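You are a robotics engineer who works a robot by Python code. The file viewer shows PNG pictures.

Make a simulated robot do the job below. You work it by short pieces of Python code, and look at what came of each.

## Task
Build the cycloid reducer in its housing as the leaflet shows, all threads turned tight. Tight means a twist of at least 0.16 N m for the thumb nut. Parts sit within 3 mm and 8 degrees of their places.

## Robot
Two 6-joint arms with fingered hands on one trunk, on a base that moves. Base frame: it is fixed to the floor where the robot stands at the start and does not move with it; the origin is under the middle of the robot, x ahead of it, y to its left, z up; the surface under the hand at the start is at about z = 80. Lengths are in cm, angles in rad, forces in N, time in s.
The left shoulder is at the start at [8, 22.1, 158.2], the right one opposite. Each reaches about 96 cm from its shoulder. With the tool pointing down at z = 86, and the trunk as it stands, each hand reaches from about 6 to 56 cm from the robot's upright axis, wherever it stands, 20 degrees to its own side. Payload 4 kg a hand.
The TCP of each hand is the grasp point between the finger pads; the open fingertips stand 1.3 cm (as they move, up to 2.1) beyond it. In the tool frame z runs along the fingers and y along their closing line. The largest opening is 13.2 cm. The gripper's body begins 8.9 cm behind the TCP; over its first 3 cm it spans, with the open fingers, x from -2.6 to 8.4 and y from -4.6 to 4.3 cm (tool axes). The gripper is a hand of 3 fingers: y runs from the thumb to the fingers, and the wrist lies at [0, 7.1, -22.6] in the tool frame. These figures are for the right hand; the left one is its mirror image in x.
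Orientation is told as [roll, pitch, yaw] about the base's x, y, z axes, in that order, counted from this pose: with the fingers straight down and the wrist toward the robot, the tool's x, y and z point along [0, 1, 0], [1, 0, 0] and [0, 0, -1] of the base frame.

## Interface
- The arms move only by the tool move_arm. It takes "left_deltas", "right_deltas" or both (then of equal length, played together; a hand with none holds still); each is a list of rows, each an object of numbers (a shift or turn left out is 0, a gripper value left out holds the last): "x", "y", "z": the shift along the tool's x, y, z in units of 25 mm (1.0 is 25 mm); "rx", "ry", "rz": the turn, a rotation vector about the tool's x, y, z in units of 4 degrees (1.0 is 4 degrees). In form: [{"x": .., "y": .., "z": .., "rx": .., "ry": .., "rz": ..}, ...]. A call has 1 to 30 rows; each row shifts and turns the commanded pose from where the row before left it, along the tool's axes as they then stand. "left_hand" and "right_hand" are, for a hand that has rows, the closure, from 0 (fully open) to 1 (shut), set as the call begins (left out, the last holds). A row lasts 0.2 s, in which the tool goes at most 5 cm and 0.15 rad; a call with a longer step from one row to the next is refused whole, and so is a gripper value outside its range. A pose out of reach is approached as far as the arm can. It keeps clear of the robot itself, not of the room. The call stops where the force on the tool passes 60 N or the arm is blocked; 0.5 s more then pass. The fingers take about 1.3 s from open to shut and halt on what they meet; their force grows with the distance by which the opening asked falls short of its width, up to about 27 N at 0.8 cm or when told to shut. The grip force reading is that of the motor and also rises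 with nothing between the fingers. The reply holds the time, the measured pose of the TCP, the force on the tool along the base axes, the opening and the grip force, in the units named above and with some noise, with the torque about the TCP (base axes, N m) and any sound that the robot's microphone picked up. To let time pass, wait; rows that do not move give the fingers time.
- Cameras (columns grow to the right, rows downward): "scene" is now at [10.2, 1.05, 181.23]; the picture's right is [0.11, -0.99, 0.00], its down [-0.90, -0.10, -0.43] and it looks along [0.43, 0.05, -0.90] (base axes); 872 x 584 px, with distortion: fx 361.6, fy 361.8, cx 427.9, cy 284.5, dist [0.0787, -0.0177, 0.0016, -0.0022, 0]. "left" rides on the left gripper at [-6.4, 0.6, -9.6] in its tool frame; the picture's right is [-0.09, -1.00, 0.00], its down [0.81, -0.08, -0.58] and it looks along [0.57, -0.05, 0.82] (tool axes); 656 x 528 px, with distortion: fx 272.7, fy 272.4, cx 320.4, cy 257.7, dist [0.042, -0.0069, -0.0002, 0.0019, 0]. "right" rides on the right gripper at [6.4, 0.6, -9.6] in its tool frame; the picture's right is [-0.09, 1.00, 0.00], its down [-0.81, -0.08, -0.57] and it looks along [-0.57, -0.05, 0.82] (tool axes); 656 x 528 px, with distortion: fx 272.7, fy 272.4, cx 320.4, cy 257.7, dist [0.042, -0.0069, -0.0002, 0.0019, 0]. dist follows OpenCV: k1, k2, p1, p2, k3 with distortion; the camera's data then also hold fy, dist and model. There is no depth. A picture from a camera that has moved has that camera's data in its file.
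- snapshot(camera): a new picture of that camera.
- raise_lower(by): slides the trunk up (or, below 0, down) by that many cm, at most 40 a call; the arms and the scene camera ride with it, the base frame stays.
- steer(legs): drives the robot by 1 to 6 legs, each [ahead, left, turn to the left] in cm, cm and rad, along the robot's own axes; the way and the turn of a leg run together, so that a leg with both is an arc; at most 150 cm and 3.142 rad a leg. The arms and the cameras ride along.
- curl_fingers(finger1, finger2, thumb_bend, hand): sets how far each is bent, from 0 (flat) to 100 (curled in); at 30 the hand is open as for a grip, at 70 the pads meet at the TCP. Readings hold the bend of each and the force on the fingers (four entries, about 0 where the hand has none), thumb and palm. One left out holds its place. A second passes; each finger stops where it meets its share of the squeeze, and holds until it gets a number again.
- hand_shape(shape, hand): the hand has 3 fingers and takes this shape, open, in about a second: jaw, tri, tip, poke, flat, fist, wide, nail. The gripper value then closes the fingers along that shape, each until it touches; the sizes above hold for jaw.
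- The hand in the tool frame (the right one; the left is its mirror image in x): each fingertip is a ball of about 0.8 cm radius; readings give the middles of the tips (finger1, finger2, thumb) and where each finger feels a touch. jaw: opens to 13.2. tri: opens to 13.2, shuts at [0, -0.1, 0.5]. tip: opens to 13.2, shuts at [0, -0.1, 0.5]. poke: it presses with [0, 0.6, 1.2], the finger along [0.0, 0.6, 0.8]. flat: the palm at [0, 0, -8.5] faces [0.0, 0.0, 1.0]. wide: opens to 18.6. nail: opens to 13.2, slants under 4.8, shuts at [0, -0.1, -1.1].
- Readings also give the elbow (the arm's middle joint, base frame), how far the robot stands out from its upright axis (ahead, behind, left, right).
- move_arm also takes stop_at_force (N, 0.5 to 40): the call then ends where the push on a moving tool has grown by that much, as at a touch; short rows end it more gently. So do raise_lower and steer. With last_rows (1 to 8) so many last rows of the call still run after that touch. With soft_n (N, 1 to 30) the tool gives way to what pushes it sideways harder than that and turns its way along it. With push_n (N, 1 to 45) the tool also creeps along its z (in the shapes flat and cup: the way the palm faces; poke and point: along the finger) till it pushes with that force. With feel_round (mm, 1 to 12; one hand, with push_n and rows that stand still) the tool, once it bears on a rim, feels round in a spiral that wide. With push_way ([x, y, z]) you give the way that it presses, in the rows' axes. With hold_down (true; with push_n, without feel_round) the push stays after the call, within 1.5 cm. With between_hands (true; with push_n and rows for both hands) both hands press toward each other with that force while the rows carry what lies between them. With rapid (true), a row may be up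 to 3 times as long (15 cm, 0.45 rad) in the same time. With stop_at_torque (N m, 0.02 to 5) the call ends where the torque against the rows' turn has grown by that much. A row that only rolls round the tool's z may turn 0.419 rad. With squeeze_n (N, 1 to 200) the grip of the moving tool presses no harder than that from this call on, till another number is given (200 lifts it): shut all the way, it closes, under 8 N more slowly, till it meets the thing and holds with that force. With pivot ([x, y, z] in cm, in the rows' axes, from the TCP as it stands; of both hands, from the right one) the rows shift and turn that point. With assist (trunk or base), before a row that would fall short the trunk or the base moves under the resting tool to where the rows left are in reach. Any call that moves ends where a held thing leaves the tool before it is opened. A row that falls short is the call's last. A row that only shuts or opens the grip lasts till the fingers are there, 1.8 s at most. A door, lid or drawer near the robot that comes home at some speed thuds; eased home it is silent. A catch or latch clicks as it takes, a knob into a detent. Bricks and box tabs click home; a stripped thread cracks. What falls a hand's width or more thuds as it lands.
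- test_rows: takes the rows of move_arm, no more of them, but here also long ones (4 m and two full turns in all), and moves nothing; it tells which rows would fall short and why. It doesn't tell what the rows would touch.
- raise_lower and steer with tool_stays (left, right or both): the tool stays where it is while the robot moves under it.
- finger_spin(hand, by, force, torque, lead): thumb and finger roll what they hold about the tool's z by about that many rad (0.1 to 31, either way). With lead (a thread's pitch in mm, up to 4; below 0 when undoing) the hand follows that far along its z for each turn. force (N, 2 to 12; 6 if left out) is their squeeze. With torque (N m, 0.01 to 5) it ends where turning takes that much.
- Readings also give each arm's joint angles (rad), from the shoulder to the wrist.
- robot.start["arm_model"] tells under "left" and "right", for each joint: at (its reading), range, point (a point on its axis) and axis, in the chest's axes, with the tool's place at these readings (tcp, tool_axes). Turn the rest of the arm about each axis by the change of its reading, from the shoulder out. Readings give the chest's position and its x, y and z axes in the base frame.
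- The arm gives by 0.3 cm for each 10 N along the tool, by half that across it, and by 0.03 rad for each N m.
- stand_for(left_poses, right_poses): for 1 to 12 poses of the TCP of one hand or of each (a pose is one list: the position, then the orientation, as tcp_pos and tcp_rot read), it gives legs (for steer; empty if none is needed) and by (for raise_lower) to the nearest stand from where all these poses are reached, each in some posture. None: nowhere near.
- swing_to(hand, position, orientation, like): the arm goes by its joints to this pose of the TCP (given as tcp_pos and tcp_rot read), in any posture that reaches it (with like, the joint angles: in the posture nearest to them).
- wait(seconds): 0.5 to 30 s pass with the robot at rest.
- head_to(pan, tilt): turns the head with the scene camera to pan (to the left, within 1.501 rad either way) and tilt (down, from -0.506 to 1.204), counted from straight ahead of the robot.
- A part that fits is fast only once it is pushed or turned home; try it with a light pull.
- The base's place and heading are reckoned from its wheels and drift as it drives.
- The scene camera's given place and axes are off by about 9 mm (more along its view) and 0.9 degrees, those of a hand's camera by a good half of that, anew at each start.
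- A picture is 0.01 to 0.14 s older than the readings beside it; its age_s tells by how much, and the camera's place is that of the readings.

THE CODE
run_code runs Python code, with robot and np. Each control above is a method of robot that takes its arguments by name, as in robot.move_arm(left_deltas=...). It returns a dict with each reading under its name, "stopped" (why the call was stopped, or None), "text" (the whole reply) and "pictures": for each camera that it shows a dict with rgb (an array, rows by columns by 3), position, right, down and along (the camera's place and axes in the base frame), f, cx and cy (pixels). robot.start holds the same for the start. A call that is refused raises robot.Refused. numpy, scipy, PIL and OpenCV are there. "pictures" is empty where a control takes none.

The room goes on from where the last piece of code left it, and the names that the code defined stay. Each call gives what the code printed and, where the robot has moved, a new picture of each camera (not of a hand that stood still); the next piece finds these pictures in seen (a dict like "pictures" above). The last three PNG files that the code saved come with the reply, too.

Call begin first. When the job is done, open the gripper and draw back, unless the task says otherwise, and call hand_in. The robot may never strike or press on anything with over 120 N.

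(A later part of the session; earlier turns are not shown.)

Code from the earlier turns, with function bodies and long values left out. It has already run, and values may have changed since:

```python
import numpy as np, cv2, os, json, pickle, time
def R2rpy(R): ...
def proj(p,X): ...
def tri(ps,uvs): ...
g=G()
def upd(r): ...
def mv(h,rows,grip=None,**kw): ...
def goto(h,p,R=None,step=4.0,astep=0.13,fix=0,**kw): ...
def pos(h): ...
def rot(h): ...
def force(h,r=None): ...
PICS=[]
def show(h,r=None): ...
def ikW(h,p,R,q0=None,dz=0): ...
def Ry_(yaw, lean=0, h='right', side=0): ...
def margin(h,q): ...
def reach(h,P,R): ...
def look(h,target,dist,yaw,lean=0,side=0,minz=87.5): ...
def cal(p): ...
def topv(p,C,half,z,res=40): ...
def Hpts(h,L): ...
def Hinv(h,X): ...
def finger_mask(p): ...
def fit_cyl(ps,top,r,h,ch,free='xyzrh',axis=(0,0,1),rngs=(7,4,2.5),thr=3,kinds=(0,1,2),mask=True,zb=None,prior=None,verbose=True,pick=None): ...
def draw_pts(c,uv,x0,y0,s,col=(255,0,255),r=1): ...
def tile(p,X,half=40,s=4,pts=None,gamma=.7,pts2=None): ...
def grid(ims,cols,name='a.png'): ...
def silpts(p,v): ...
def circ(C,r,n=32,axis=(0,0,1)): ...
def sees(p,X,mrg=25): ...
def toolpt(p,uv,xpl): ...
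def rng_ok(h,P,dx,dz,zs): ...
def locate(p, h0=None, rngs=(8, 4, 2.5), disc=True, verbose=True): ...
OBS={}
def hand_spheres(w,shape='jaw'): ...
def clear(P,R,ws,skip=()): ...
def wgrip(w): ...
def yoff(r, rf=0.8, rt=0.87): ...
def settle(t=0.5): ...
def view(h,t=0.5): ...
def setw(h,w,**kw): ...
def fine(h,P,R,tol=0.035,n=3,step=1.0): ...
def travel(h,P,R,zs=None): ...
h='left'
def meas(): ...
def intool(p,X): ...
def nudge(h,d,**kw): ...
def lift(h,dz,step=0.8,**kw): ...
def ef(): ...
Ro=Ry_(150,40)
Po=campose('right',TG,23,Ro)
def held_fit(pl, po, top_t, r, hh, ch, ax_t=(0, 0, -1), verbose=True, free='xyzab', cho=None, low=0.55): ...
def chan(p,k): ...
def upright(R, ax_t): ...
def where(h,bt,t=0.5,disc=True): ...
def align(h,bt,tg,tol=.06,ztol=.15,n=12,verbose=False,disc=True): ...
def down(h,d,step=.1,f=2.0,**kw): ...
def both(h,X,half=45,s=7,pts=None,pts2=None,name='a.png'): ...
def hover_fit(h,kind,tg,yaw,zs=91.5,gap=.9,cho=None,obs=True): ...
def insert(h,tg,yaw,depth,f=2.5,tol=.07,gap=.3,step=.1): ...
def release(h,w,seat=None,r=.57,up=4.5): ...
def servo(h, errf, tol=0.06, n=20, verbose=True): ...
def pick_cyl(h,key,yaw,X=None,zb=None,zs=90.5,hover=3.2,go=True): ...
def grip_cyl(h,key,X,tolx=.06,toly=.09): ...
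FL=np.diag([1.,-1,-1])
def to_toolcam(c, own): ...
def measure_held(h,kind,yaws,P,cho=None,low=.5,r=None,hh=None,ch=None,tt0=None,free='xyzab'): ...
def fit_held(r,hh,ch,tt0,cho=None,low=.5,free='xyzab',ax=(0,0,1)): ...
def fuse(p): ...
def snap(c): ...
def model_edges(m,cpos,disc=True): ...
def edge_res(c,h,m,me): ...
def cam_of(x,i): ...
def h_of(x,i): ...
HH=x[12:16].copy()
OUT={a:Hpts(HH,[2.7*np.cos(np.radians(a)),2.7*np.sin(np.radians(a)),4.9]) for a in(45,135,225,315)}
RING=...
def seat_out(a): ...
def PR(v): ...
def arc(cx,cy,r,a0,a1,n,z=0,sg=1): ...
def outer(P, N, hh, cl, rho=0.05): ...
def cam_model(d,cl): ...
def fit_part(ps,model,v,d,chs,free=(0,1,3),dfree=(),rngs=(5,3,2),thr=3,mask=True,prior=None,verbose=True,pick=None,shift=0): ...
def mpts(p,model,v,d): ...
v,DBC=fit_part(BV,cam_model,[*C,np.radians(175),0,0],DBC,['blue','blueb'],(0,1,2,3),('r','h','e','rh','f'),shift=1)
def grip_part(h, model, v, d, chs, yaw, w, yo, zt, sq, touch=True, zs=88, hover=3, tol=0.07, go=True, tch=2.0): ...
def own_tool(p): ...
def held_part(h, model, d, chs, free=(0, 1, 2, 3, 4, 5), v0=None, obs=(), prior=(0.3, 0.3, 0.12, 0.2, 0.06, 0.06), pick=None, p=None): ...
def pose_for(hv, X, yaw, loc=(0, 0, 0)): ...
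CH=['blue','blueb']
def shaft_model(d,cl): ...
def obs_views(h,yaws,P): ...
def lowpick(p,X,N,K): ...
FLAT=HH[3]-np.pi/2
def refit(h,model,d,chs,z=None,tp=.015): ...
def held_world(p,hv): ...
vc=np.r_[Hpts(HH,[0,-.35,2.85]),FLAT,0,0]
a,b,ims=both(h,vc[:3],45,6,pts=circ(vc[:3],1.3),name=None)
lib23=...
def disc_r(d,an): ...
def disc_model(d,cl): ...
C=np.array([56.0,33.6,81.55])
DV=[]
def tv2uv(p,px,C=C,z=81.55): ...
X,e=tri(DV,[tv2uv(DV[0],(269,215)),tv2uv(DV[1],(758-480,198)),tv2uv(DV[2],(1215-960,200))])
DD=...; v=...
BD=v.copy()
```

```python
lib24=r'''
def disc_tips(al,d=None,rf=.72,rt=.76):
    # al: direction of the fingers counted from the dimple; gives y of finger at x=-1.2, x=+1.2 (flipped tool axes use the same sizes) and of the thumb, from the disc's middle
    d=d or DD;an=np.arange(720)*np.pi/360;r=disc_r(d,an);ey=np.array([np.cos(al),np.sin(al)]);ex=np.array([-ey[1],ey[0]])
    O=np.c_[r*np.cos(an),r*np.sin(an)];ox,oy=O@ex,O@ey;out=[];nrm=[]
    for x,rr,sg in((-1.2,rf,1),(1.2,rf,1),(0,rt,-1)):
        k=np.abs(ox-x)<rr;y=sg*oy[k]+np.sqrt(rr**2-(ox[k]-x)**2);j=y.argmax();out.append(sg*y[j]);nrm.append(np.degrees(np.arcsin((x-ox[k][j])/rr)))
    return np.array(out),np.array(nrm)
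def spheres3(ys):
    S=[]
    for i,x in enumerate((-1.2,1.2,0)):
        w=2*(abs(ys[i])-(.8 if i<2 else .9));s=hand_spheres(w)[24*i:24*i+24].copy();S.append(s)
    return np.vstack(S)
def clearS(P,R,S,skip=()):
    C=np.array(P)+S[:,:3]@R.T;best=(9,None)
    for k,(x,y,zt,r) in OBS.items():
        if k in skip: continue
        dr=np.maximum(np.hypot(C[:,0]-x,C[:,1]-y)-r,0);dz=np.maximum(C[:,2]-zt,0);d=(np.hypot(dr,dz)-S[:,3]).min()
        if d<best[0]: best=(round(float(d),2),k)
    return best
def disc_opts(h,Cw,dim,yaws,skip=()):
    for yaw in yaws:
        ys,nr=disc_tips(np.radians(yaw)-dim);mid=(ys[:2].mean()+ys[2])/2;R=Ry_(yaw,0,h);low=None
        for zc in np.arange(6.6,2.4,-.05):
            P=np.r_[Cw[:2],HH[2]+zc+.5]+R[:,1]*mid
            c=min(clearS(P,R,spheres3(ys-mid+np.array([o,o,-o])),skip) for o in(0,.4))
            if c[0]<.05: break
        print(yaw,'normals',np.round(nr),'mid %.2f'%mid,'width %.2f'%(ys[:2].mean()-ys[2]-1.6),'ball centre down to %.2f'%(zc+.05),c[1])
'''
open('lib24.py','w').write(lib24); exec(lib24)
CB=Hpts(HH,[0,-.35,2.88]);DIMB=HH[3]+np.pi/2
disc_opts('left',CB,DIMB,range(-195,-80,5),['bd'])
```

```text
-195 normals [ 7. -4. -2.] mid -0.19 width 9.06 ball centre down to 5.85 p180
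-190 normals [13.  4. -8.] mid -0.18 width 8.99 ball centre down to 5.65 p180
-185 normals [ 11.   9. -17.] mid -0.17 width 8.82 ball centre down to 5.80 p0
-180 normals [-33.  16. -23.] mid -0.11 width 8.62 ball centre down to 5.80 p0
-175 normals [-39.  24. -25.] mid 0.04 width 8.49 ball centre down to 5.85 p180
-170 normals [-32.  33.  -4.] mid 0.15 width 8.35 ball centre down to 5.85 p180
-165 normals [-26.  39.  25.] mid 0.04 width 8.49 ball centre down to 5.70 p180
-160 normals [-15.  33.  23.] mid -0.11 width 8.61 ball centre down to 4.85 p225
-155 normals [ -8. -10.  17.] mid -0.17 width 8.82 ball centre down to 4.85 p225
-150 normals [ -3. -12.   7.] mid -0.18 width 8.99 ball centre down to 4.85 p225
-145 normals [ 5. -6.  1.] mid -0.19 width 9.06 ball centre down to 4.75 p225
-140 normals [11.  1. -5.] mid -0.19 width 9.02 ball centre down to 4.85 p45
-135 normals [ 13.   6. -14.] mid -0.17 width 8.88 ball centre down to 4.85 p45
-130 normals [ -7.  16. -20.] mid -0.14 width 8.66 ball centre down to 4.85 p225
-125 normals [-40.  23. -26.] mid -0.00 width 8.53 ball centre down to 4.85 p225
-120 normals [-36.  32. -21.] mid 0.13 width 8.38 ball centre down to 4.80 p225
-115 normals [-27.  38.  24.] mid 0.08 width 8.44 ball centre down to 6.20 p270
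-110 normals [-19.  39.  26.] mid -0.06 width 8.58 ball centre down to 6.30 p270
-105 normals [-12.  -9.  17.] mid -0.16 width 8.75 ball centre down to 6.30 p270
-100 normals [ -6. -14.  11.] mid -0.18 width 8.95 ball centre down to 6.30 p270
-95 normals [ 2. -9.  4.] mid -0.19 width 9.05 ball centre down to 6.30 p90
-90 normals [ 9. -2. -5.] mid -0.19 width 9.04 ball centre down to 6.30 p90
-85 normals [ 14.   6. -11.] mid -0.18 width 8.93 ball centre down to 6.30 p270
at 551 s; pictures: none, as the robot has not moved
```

```python
yp=np.degrees(BD[3])+180+51.4286-360-102.857+0;yplace=np.degrees(DIMB)+180-51.4286-360
yp=yplace+np.degrees(BD[3]-DIMB);print(yp,yplace)
R=Ry_(yp,0,h);ys,nr=disc_tips(np.radians(yp)-BD[3]);mid=(ys[:2].mean()+ys[2])/2;print(ys,nr,mid)
P=np.r_[BD[:2],BD[2]-.3+.5]+R[:,1]*mid
for o in(0,.4,.8): print(o,clearS(P,R,spheres3(ys-mid+np.array([o,o,-o])),['bd']))
for dz in(0,1.5,3,4):
    o=[]
    for z in(0,2,4,6):
        q,e=ikW(h,P+[0,0,z],R,[.1,.3,0,1.1,-.3,-1.8,-.4],dz);o.append((float(round(margin(h,q),2)),float(round(q[3],2))) if e<1e-3 else None)
    print(dz,o)
```

```text
-21.744660110901435 -144.23022157513213
[ 5.143  5.143 -5.518] [ 6.02  -5.034 -0.447] -0.18730008896157724
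0 (2.0, 'peg6')
0.4 (1.95, 'peg6')
0.8 (1.95, 'peg6')
0 [(0.16, 0.95), (0.09, 1.05), (0.03, 1.14), None]
1.5 [(0.22, 0.86), (0.15, 0.98), (0.08, 1.08), (0.01, 1.17)]
3 [(0.29, 0.75), (0.2, 0.89), (0.13, 1.0), (0.06, 1.1)]
4 [(0.34, 0.67), (0.24, 0.82), (0.16, 0.95), (0.09, 1.05)]
at 551 s; pictures: none, as the robot has not moved
```

```python
r=upd(robot.raise_lower(by=2,tool_stays='both'));print(r['chest position'])
setw(h,10.6);travel(h,[BD[0],BD[1],85.8],Ry_(-75,0,h));g.half=110
v=grip_part(h,disc_model,BD,DD,CH,yp,10.6,-mid,BD[2]-.33+.5,9,touch=False,zs=85.7,hover=3.1)
lift(h,1.2,.4);show(h);r=settle(1);print(r.get('left_mean force'))
hv=held_part(h,disc_model,DD,CH);grid(g.ims,3)
```

```text
[16.54, 17.41, 155.92]
pos [56.41  32.986 82.334] yaw 209.7 tilt [0.063 0.113] {} [(216, 0.13)]
before [-0.072  0.185  0.109] yaw 209.8 [ 0.282 -0.225 -0.1  ]
left t 563.0 pos [56.36 33.2  82.4 ] rpy [ -0.3   0.1 -21.5] F [0.8 0.4 0.3] T [-0.02 -0.02 -0.01] w 8.54 gf 9.1 ff [4.4, 4.9, 0.0, 0.1, 9.1, 0.1] []
[[-1.24, 5.31, 0.5], [1.22, 5.22, 0.55], [-0.05, -5.02, 0.36]] [[-1.39, 4.58, 0.56], [1.19, 4.6, 0.48], [-0.11, -4.5, 0.34]]
left t 564.0 pos [56.23 33.22 83.72] rpy [ -0.2   0.1 -21.5] F [-0.2  0.2 -0.4] T [ 0.03 -0.01 -0.01] w 8.54 gf 8.8 ff [4.6, 4.9, 0.0, 0.0, 9.2, 0.0] []
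[0.05, 0.13, -0.84]
pos [-0.067 -0.219 -0.143] yaw 142.0 tilt [-0.632 -0.043] {} [(199, 0.18)]
at 566 s; pictures: scene, left, a.png
```

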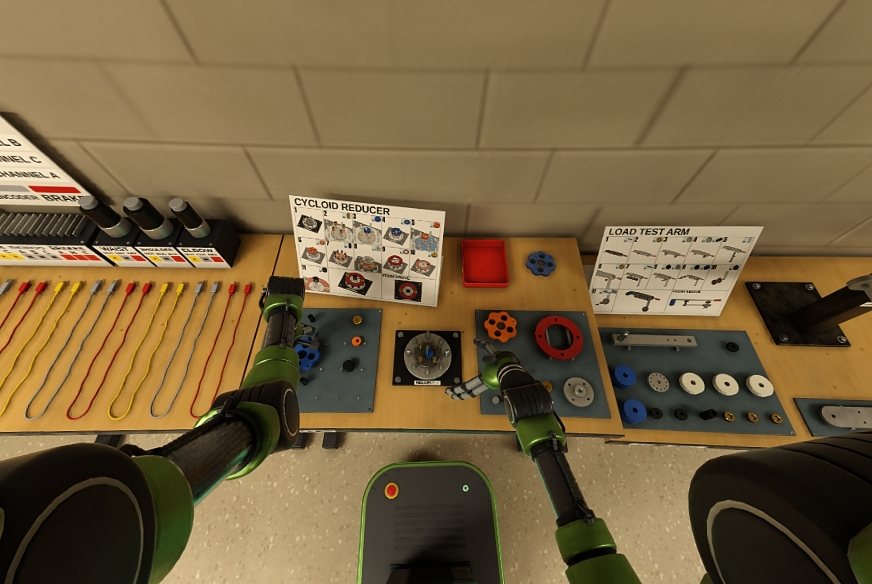

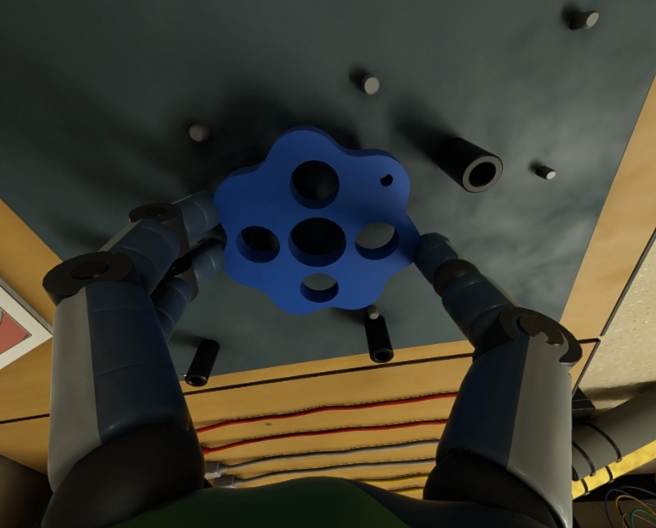

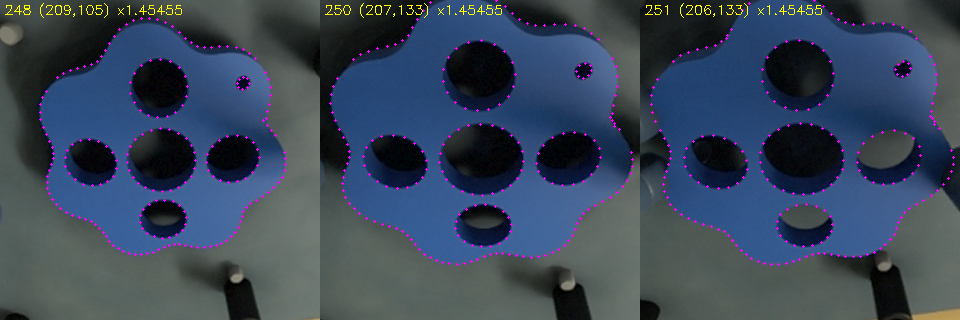

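```python
OBS.pop('bd')
lift(h,2.3,.8);travel(h,[56,30,86.2],Ry_(-80,0,h));
loc=(0,0,-1.0);tgt=lambda z:np.r_[CB[:2],HH[2]+z]
P,R,bt=pose_for(hv,tgt(8),DIMB,loc);print(np.degrees(R2rpy(R)),P)
travel(h,P,R,91);g.ims=[];hv=held_part(h,disc_model,DD,CH,v0=hv);P,R,bt=pose_for(hv,tgt(8),DIMB,loc)
goto(h,P,R);align(h,bt,tgt(7.8),.1,.2)
r=down(h,1.0,.2,2);print(where(h,bt)-tgt(0));
ys,nr=disc_tips(np.radians(yplace)-DIMB)
tips=np.array(g.st['left_fingertips']);S3=spheres3(np.r_[tips[:2,1],tips[2,1]])
for z in(5.5,5,4.6,4.3,4.1,3.9): print(z,clearS(tgt(z)-R@bt,R,S3))
r=down(h,1.5,.15,2);align(h,bt,tgt(5.25),.06,.15);print(held_world(g.last,hv),np.degrees(DIMB))
a,b,ims=both(h,tgt(5.5),110,3,pts2=list(OUT.values())+list(RING.values()),name=None);grid(ims,2)
```

```text
[  -0.632   -0.043 -144.778] [55.524 -1.627 90.028]
pos [-0.078 -0.209 -0.138] yaw 142.2 tilt [-0.517  0.054] {} [(197, 0.2)]
aligned [-0.002  0.024  0.123] edges 94 rms 0.17
[0.058 0.089 6.973]
5.5 (1.39, 'p225')
5 (0.91, 'p225')
4.6 (0.53, 'p225')
4.3 (0.26, 'p225')
4.1 (0.09, 'p225')
3.9 (-0.06, 'p225')
aligned [-0.013  0.016  0.034] edges 83 rms 0.08
(array([55.331, -1.706, 87.17 ]), array([ 0.273, -0.394, 87.306])) 87.19837842486785
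at 582 s; pictures: scene, left, a.png
```

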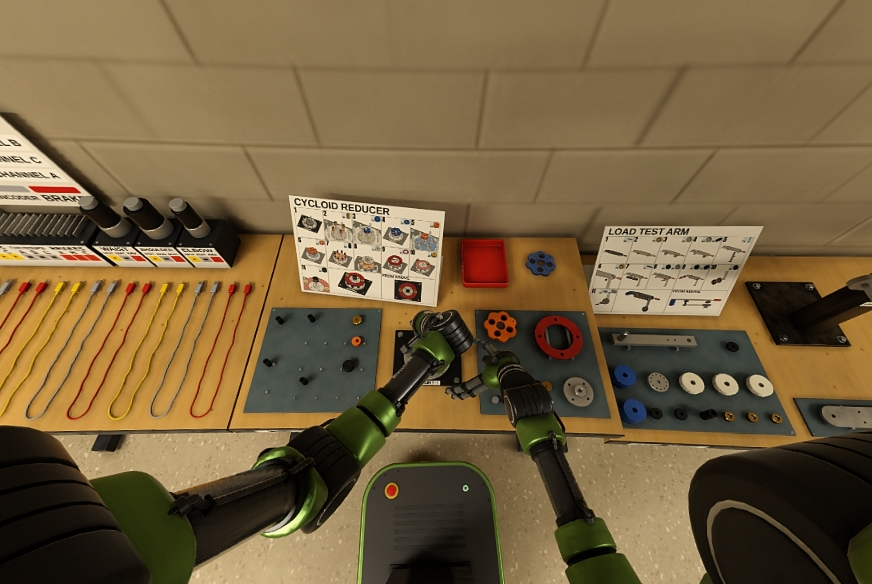

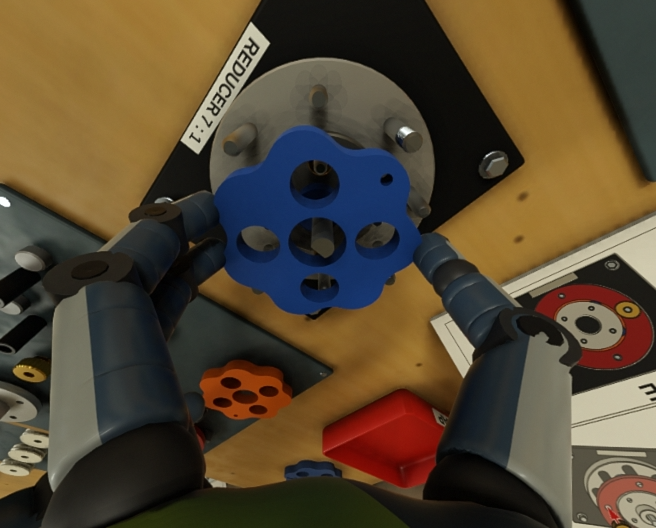

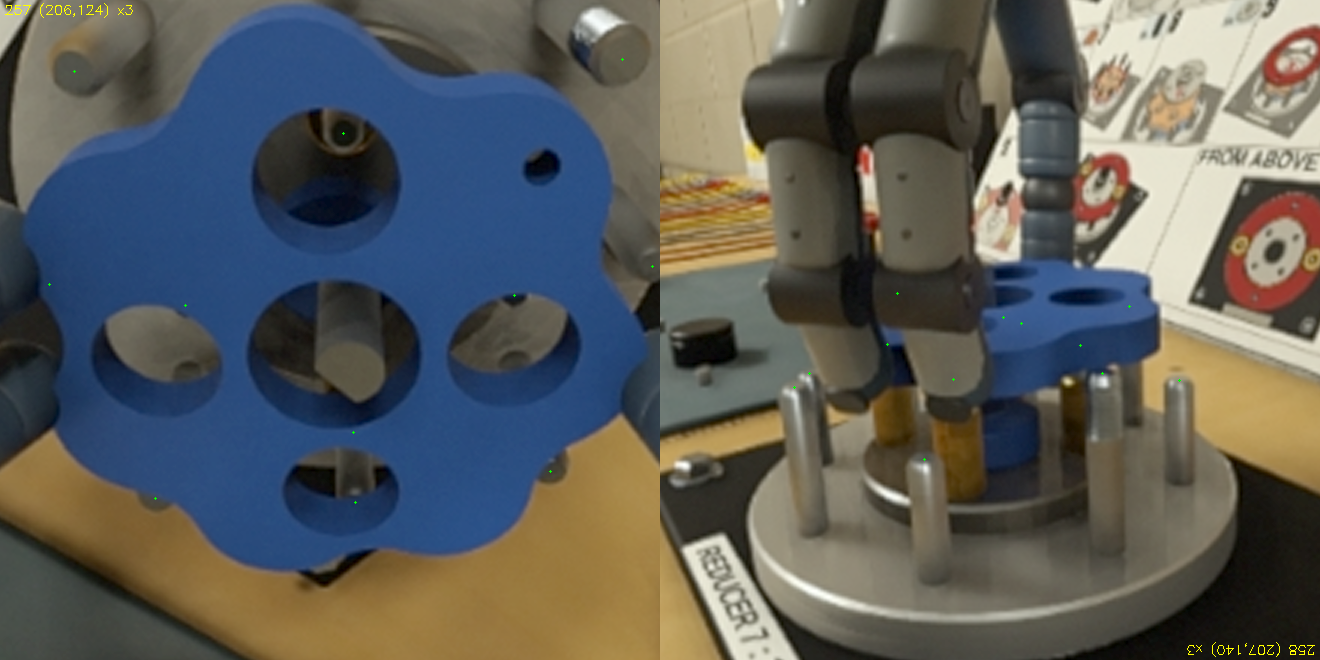

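```python
r=down(h,1.7,.1,2);show(h);B=where(h,bt);print(B-tgt(0),force(h),g.st.get('left_touch'))
a,b,ims=both(h,tgt(4.5),110,3,name=None);grid(ims,2)
```

```text
left t 585.8 pos [55.45 -1.68 85.82] rpy [  -0.9    0.  -144.8] F [0.6 0.3 1.4] T [-0.07  0.07  0.05] w 8.5 gf 8.5 ff [4.5, 6.4, 0.0, 0.0, 9.1, 0.0] []
[-0.031  0.042  3.619] [ 0.724 -0.293  2.7  ] [[-1.3, 4.53, 0.51], [1.04, 4.86, 0.62], [-0.14, -4.39, 0.39]]
at 586 s; pictures: scene, left, a.png
```

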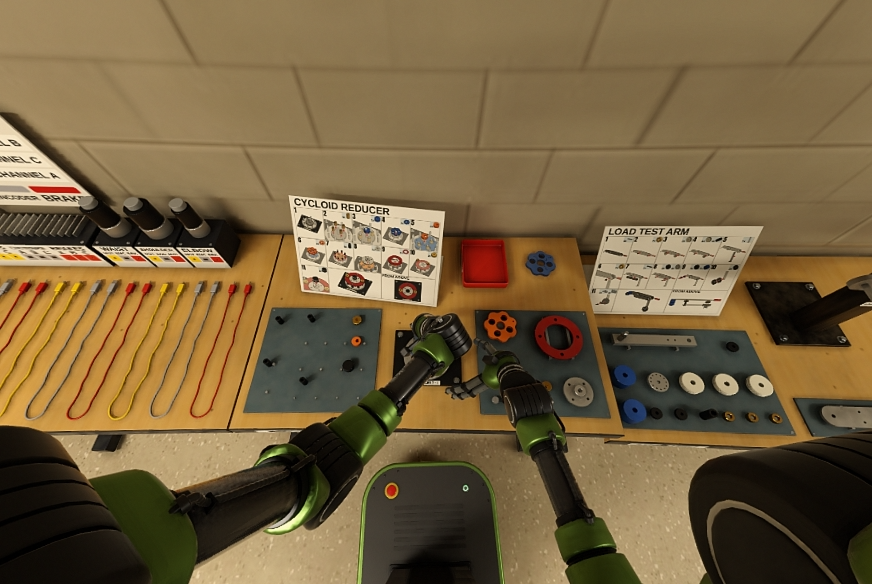

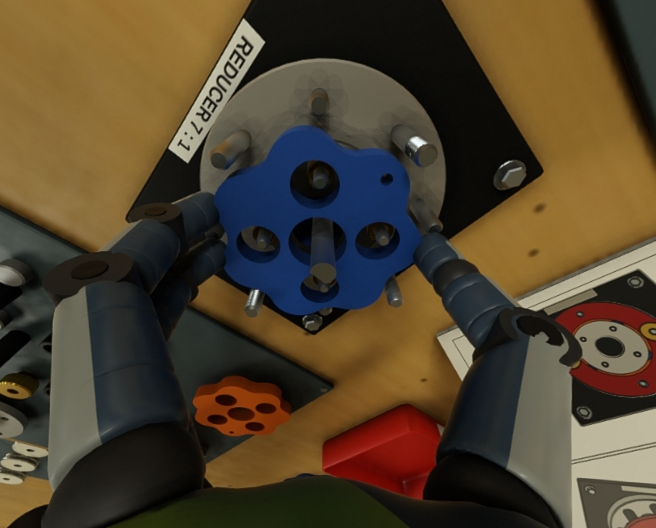

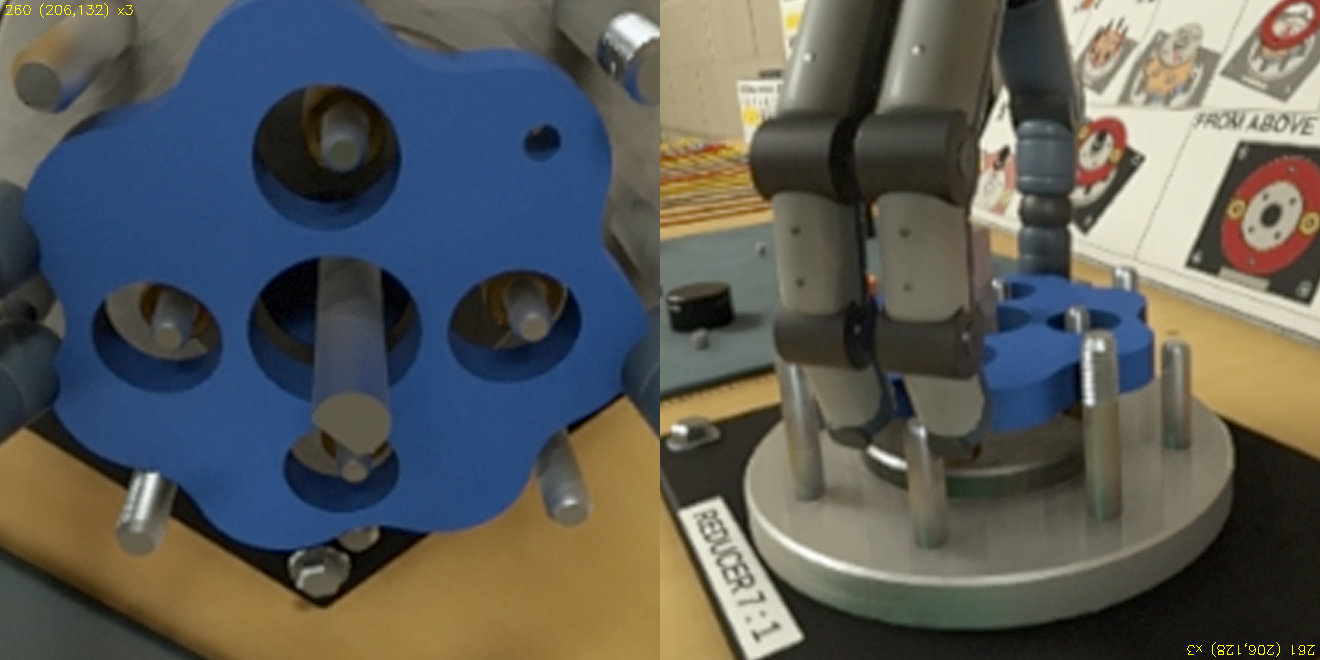

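```python
lift(h,.08,.1);setw(h,9.9);settle();show(h);lift(h,5,1)
a,b,ims=both(h,tgt(2.9),100,3.3,name=None)
v,_=fit_part([a],disc_model,[*tgt(2.9),DIMB,0,0],DD,CH,(0,1,2,3,4,5),rngs=(6,3,2));print(Hinv(HH,v[:3]),np.degrees(v[3]-HH[3]))
ims[0]=tile(a,tgt(2.9),100,3.3,mpts(a,disc_model,v,DD));grid(ims,2)
```

```text
left t 588.5 pos [55.49 -1.57 85.67] rpy [  -1.1    0.1 -144.8] F [-0.4 -1.   1.2] T [-0.02  0.    0.02] w 9.84 gf 0.0 ff [0.0, 0.6, 0.0, 0.0, 0.0, 0.0] []
pos [55.361 -1.158 84.664] yaw 89.7 tilt [ 1.627 14.317] {} [(210, 0.13)]
[0.029 0.191 3.778] 92.45277229687755
at 590 s; pictures: scene, left, a.png
```

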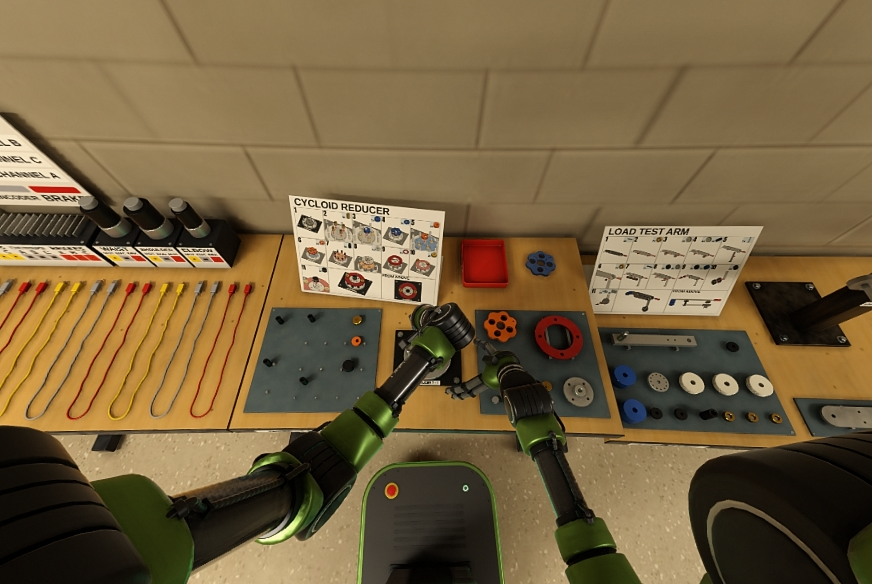

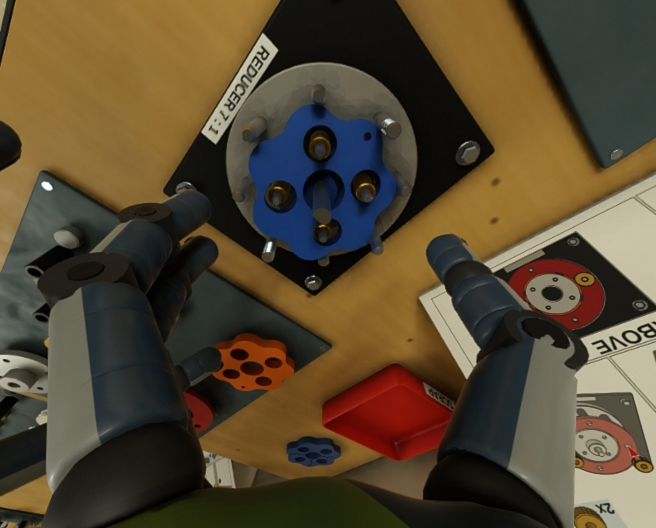

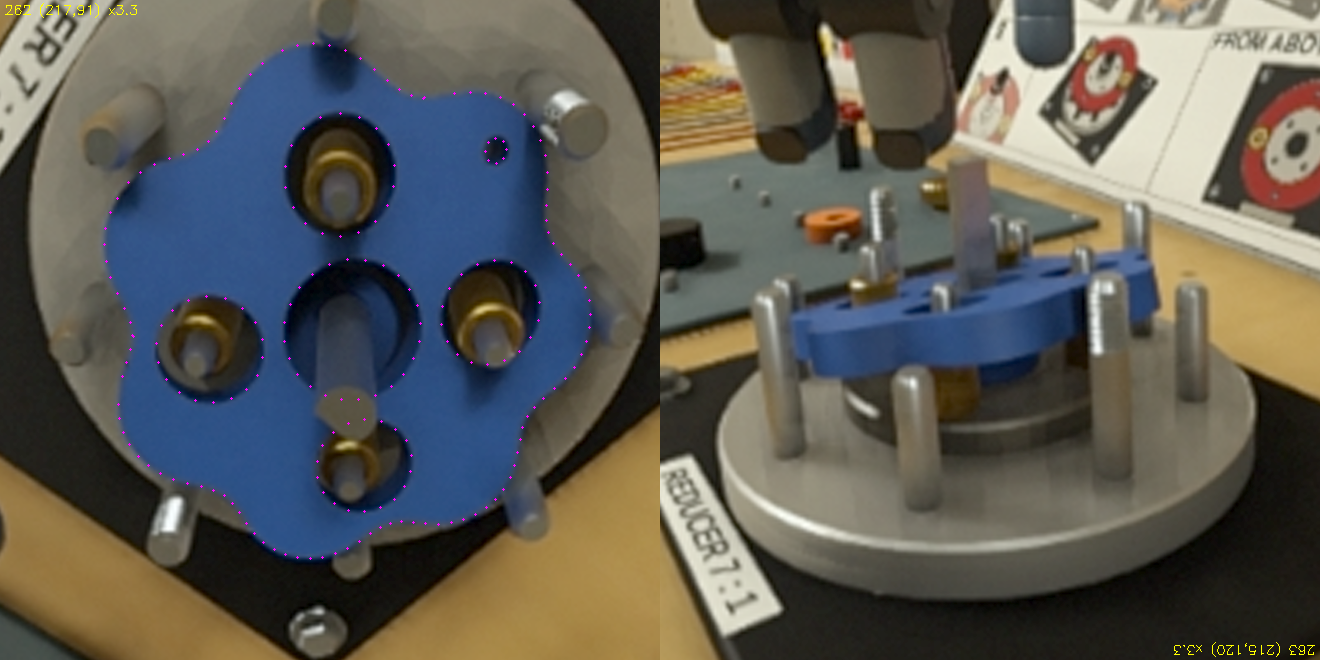

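```python
travel(h,[55,2,93],Ry_(-150,0,h))
r=upd(robot.hand_shape(shape='poke',hand='left'));print(r['left_fingertips'],r['left_bend'])
ob=obs_views(h,(-185,-120),[54,1,93]);a=own_tool(view(h))
tips=np.array(g.st['left_fingertips'])@FL
grid([tile(q,[0,0,3],110,2.4,pts2=np.vstack([tips,[[0,0,0]]]))[::-1,::-1] for q in ob]+[tile(a,[0,0,0],110,2.4,pts2=tips)],3)
```

```text
[[-1.26, 1.3, -2.11], [1.13, 1.33, -2.09], [0.02, 2.51, -1.29]] [75.0, 75.0, 74.0]
at 600 s; pictures: scene, left, a.png
```

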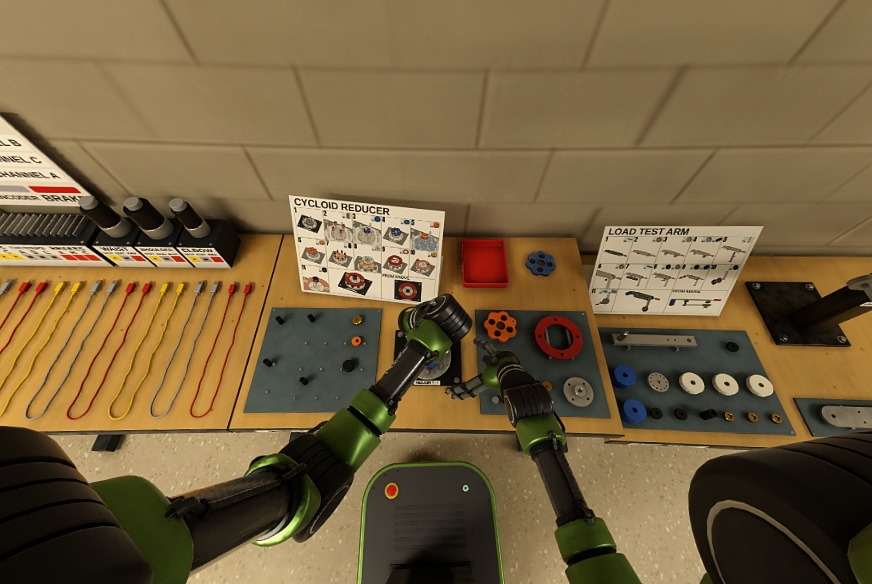

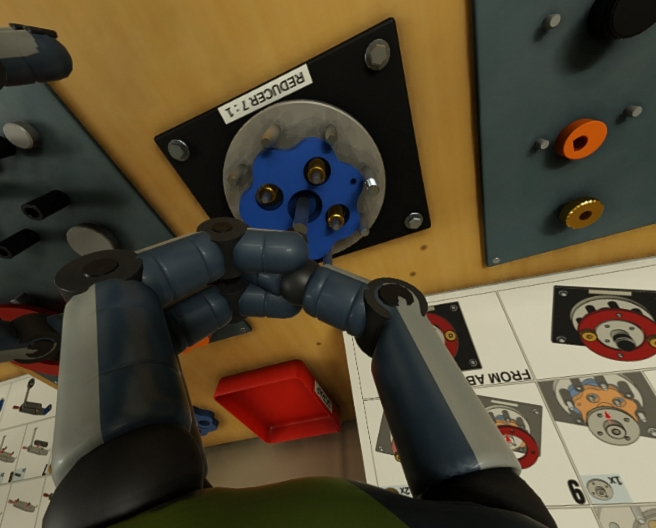

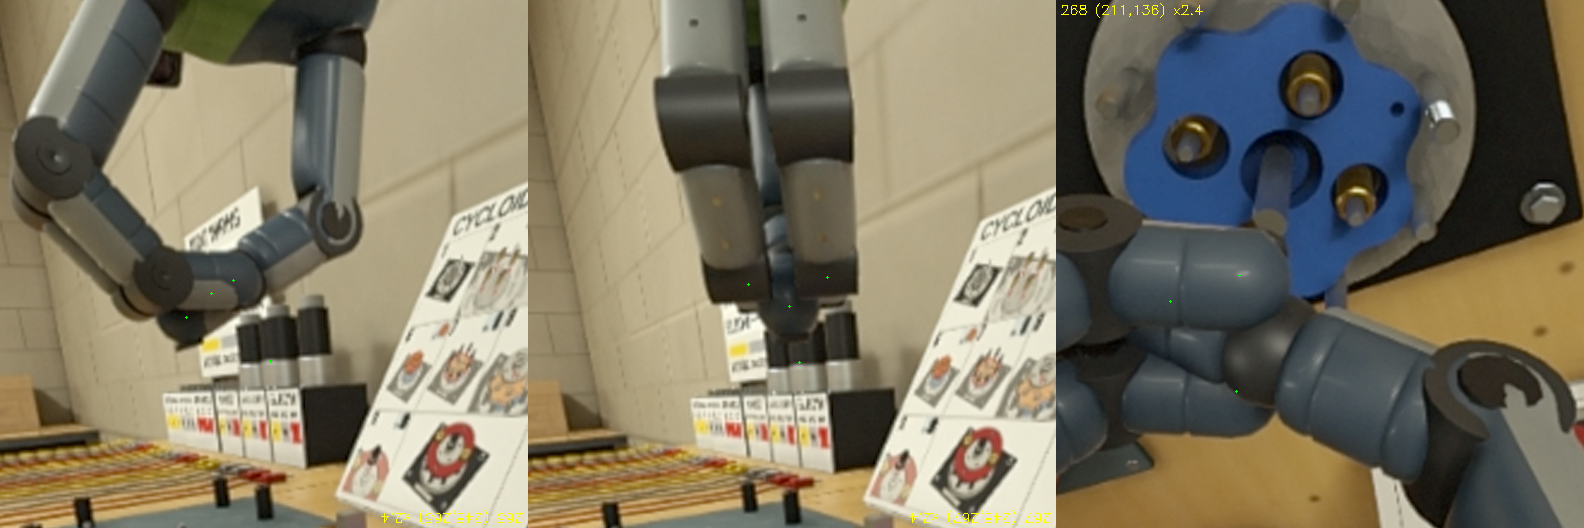

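```python
r=upd(robot.hand_shape(shape='jaw',hand='left'));r=setw(h,13.2);print(r['left_fingertips'],r['left_bend'],r['left_finger forces'])
goto('right',Po+[-4,-8,2.5],Ro,step=2)
a=locate(view(h) and PICS[-1]);vd,_=fit_part([a],disc_model,v,DD,CH,(0,1,2,3,4,5),rngs=(4,3,2))
th=np.array(r['left_fingertips'][2]);an=np.radians(-25.7)
E=vd[:3]+PR(vd)@np.r_[disc_r(DD,an)*np.array([np.cos(an),np.sin(an)]),-.35];nrm=np.array([np.cos(vd[3]+an),np.sin(vd[3]+an),0])
Bc=E+nrm*1.1;print('ball',Hinv(HH,Bc))
R=Ry_(-112,0,h);P=Bc-R@th
S3=spheres3(np.array(r['left_fingertips'])[:,1])
for s in(0,.3,.6,.8): print(clearS(P+[0,-s,0],R,S3))
print(P,reach(h,P,R),P+R@[0,7.5,.5],pos('right')+rot('right')@[0,-7.5,.5],pos('right')+rot('right')@[0,7.5,.5])
```

```text
[[-1.24, 7.47, 0.5], [1.2, 7.41, 0.51], [0.04, -7.53, 0.43]] [30.0, 30.0, 30.0] [0.1, 0.0, 0.0, 0.0, 0.0, 0.1]
goto off by [ 1.105  2.054 -0.654] 0.0071192515928900765 ['right hand out of reach, approached as far as the arm can: row 4 (row 4: joint 6 at its end (1 is at the shoulder); short by 0.6 cm and 0.0 rad)', "right joints allow a turn about the tool's z of: [0.0, 0.0]"]
view 269 left n 162 rms 0.16 shift at pins [-0.005 -0.004  0.03 ] turn [0.017 0.023 0.013]
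pos [55.383 -1.164 84.631] yaw 89.6 tilt [ 1.483 14.676] {} [(210, 0.12)]
ball [2.089 4.728 2.455]
(0.66, 'p90')
(0.52, 'p45')
(0.39, 'p45')
(0.3, 'p45')
[54.782 -3.694 83.771] 0.49626427719678423 [ 51.972 -10.648  83.271] [ 53.129 -20.248  91.136] [ 40.176 -12.683  91.196]
at 603 s; pictures: scene, right, left
```

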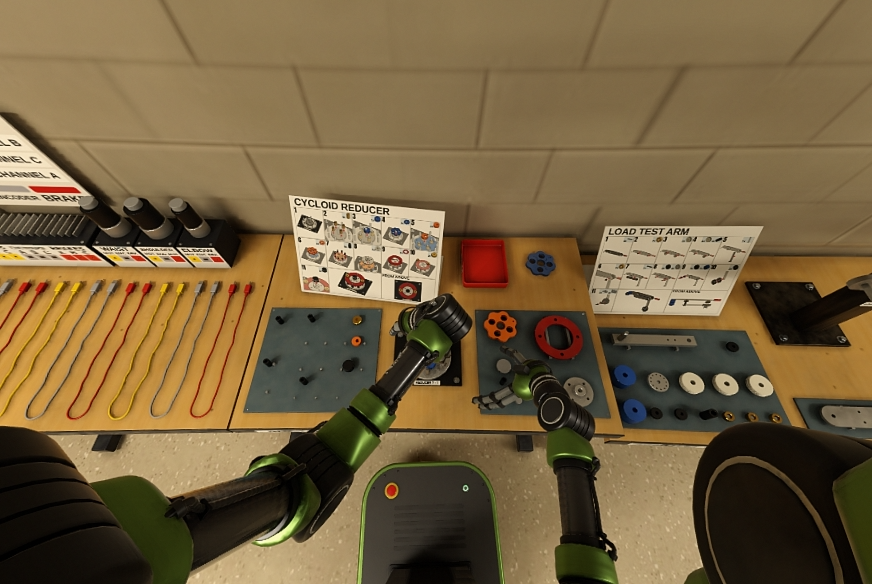

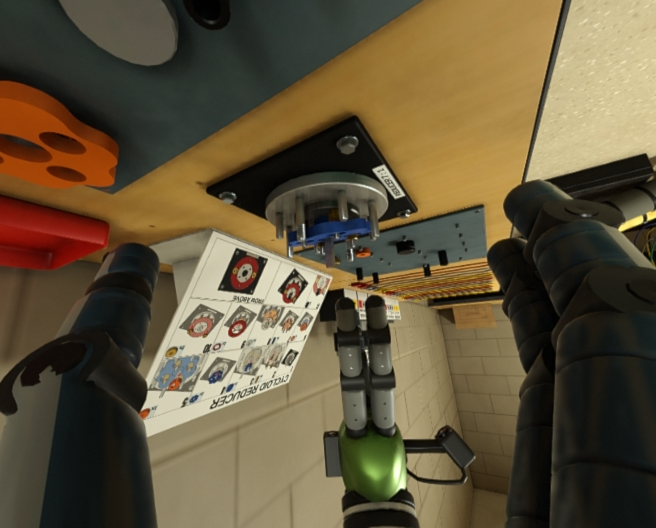

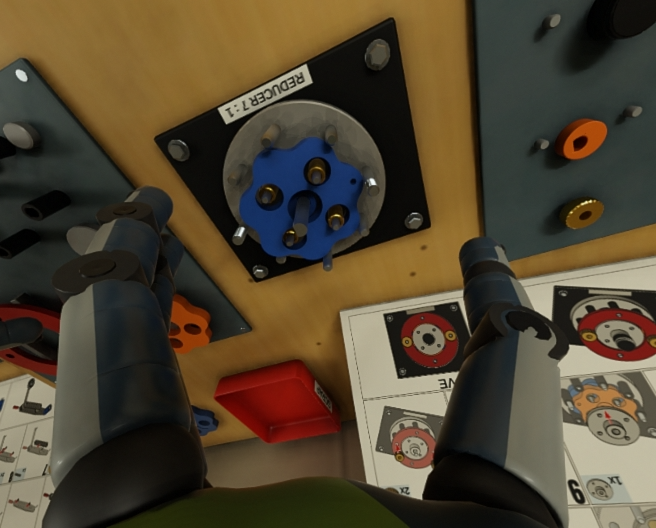

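```python
def slide(h,d,step=.06,f=1.5,**kw):
    d=np.array(d,float);n=int(np.ceil(np.linalg.norm(d)/step));v=rot(h).T@d/n/2.5
    if f: kw['stop_at_force']=f
    return mv(h,[dict(x=float(v[0]),y=float(v[1]),z=float(v[2]))]*n,**kw)
travel(h,P+[0,0,4.5],R,91);align(h,th,Bc+[0,0,4.5],.1,.2)
r=down(h,4.4,.25,2);print(Hinv(HH,where(h,th)),force(h))
def disc_now(v0,ch=CH):
    p=locate(snap(h),rngs=(4,3,2),verbose=False);v,_=fit_part([p],disc_model,v0,DD,ch,(0,1,2,3,4,5),rngs=(8,5,3,2),verbose=False)
    print('disc',Hinv(HH,v[:3]),'yaw %.1f'%np.degrees(v[3]-HH[3]),'tilt',np.degrees(v[4:]),g.fitq);g.dp=p;return v
if not r.get('stopped'):
    for k in range(3):
        r=slide(h,[-.03,-.25,0]);settle();print(force(h),g.st['left_finger forces']);vd=disc_now(vd)
        if r.get('stopped') or abs(vd[5])<.08: break
grid([tile(g.dp,vd[:3],130,2.5,mpts(g.dp,disc_model,vd,DD)),tile(cal(snap('right')),vd[:3],65,5)[::-1,::-1]],2)
```

```text
aligned [ 0.033  0.002 -0.007] edges 147 rms 0.11
[2.127 4.791 2.65 ] [ 0.251 -0.129  0.5  ]
[ 0.221 -0.034 -0.4  ] [0.0, 0.2, 0.0, 0.0, 0.3, 0.0]
disc [-0.013  0.063  3.793] yaw 92.5 tilt [ 0.318 13.379] [(194, 0.26)]
[ 0.476  0.153 -0.7  ] [0.1, 0.0, 0.0, 0.0, 0.2, 0.1]
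disc [-0.134 -0.249  3.691] yaw 91.2 tilt [-9.309 11.401] [(123, 0.77)]
[1.15  0.998 1.   ] [0.0, 0.1, 0.1, 0.1, 2.0, 0.0]
disc [-0.111 -0.307  3.54 ] yaw 90.1 tilt [-7.72   9.316] [(126, 0.85)]
at 615 s; pictures: scene, left, a.png
```

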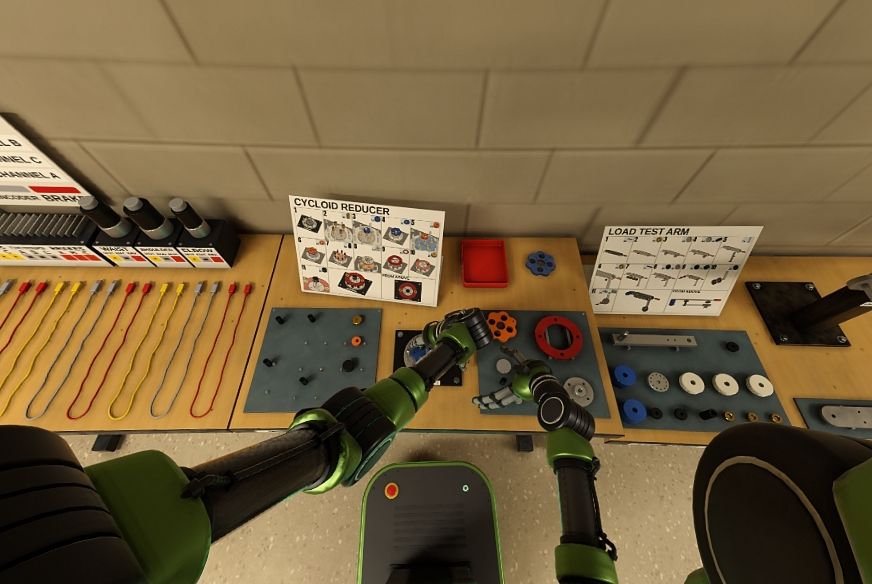

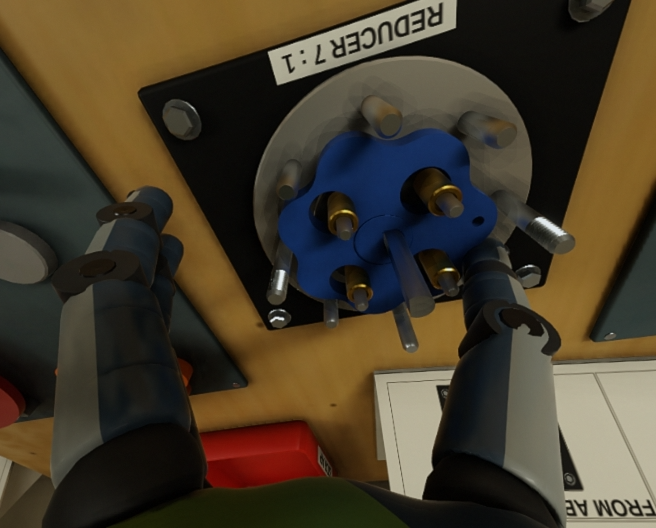

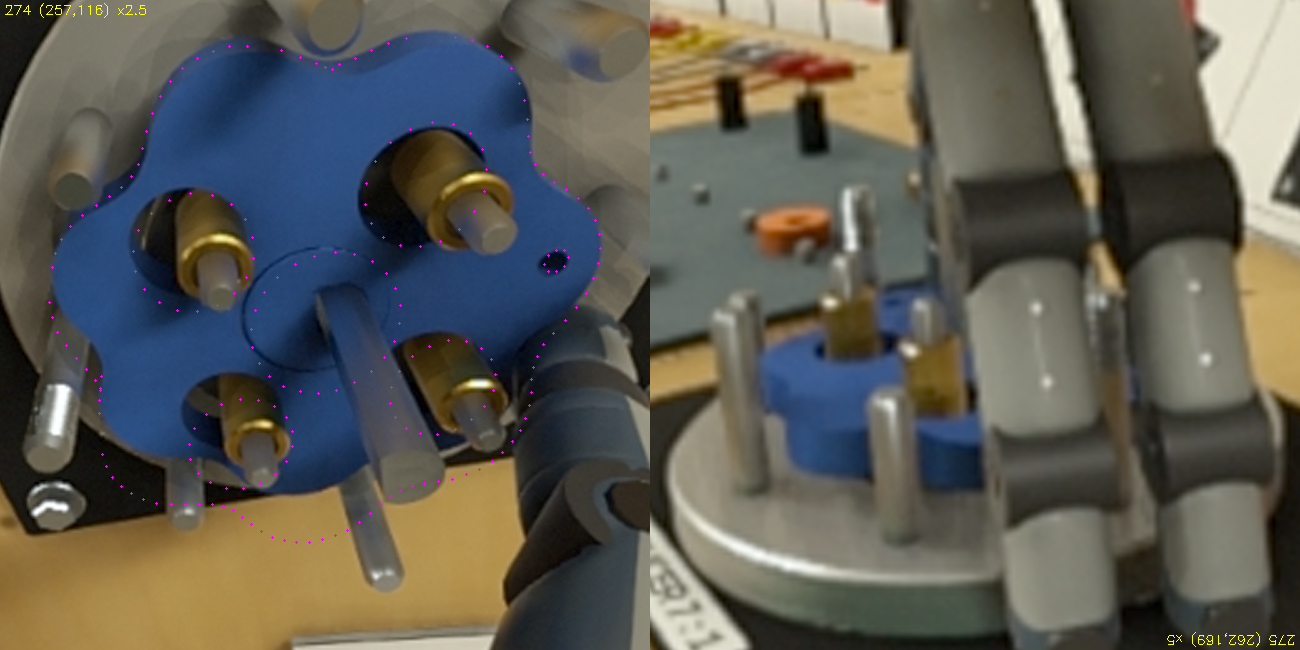

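```python
slide(h,[.08,.4,0],.2,None);lift(h,7.5,1)
travel(h,[52,1,91],Ry_(-125,0,h));settle()
vd=disc_now([*tgt(2.9),DIMB,0,0]);VBD=vd.copy();g.ims=[tile(g.dp,vd[:3],90,2.5,mpts(g.dp,disc_model,vd,DD))]
setw(h,5)
C=np.array([60.5,18.7,81.55]);OV=[]
for yaw,lean,d in[(-150,-28,16.5),(-120,0,17)]:
    q=look(h,C,d,yaw,lean,minz=82.5)
    if q: OV.append(cal(q))
DOC=dict(DBC,e=-.35);CO=['orange','or']
v,_=fit_part(OV,cam_model,[*C,np.radians(275),0,0],DOC,CO,(0,1,2,3),('r','h','e','rh','f'),shift=1,rngs=(7,5,3,2))
OC=v.copy();grid(g.ims+[tile(q,v[:3],45,5,mpts(q,cam_model,v,DOC)) for q in OV],3)
```

```text
disc [-0.013 -0.437  2.894] yaw 91.2 tilt [-0.012  0.05 ] [(201, 0.18)]
goto off by [-0.23   0.323 -0.062] 0.0105731613031999 ["left joints allow a turn about the tool's z of: [0.698, -0.873]"]
pos [60.453 18.776 81.523] yaw 277.3 tilt [0. 0.] {'r': 1.311, 'h': 0.976, 'e': -0.346, 'rh': 0.521, 'f': 0.324} [(90, 0.07), (90, 0.06)]
at 628 s; pictures: scene, left, a.png
```

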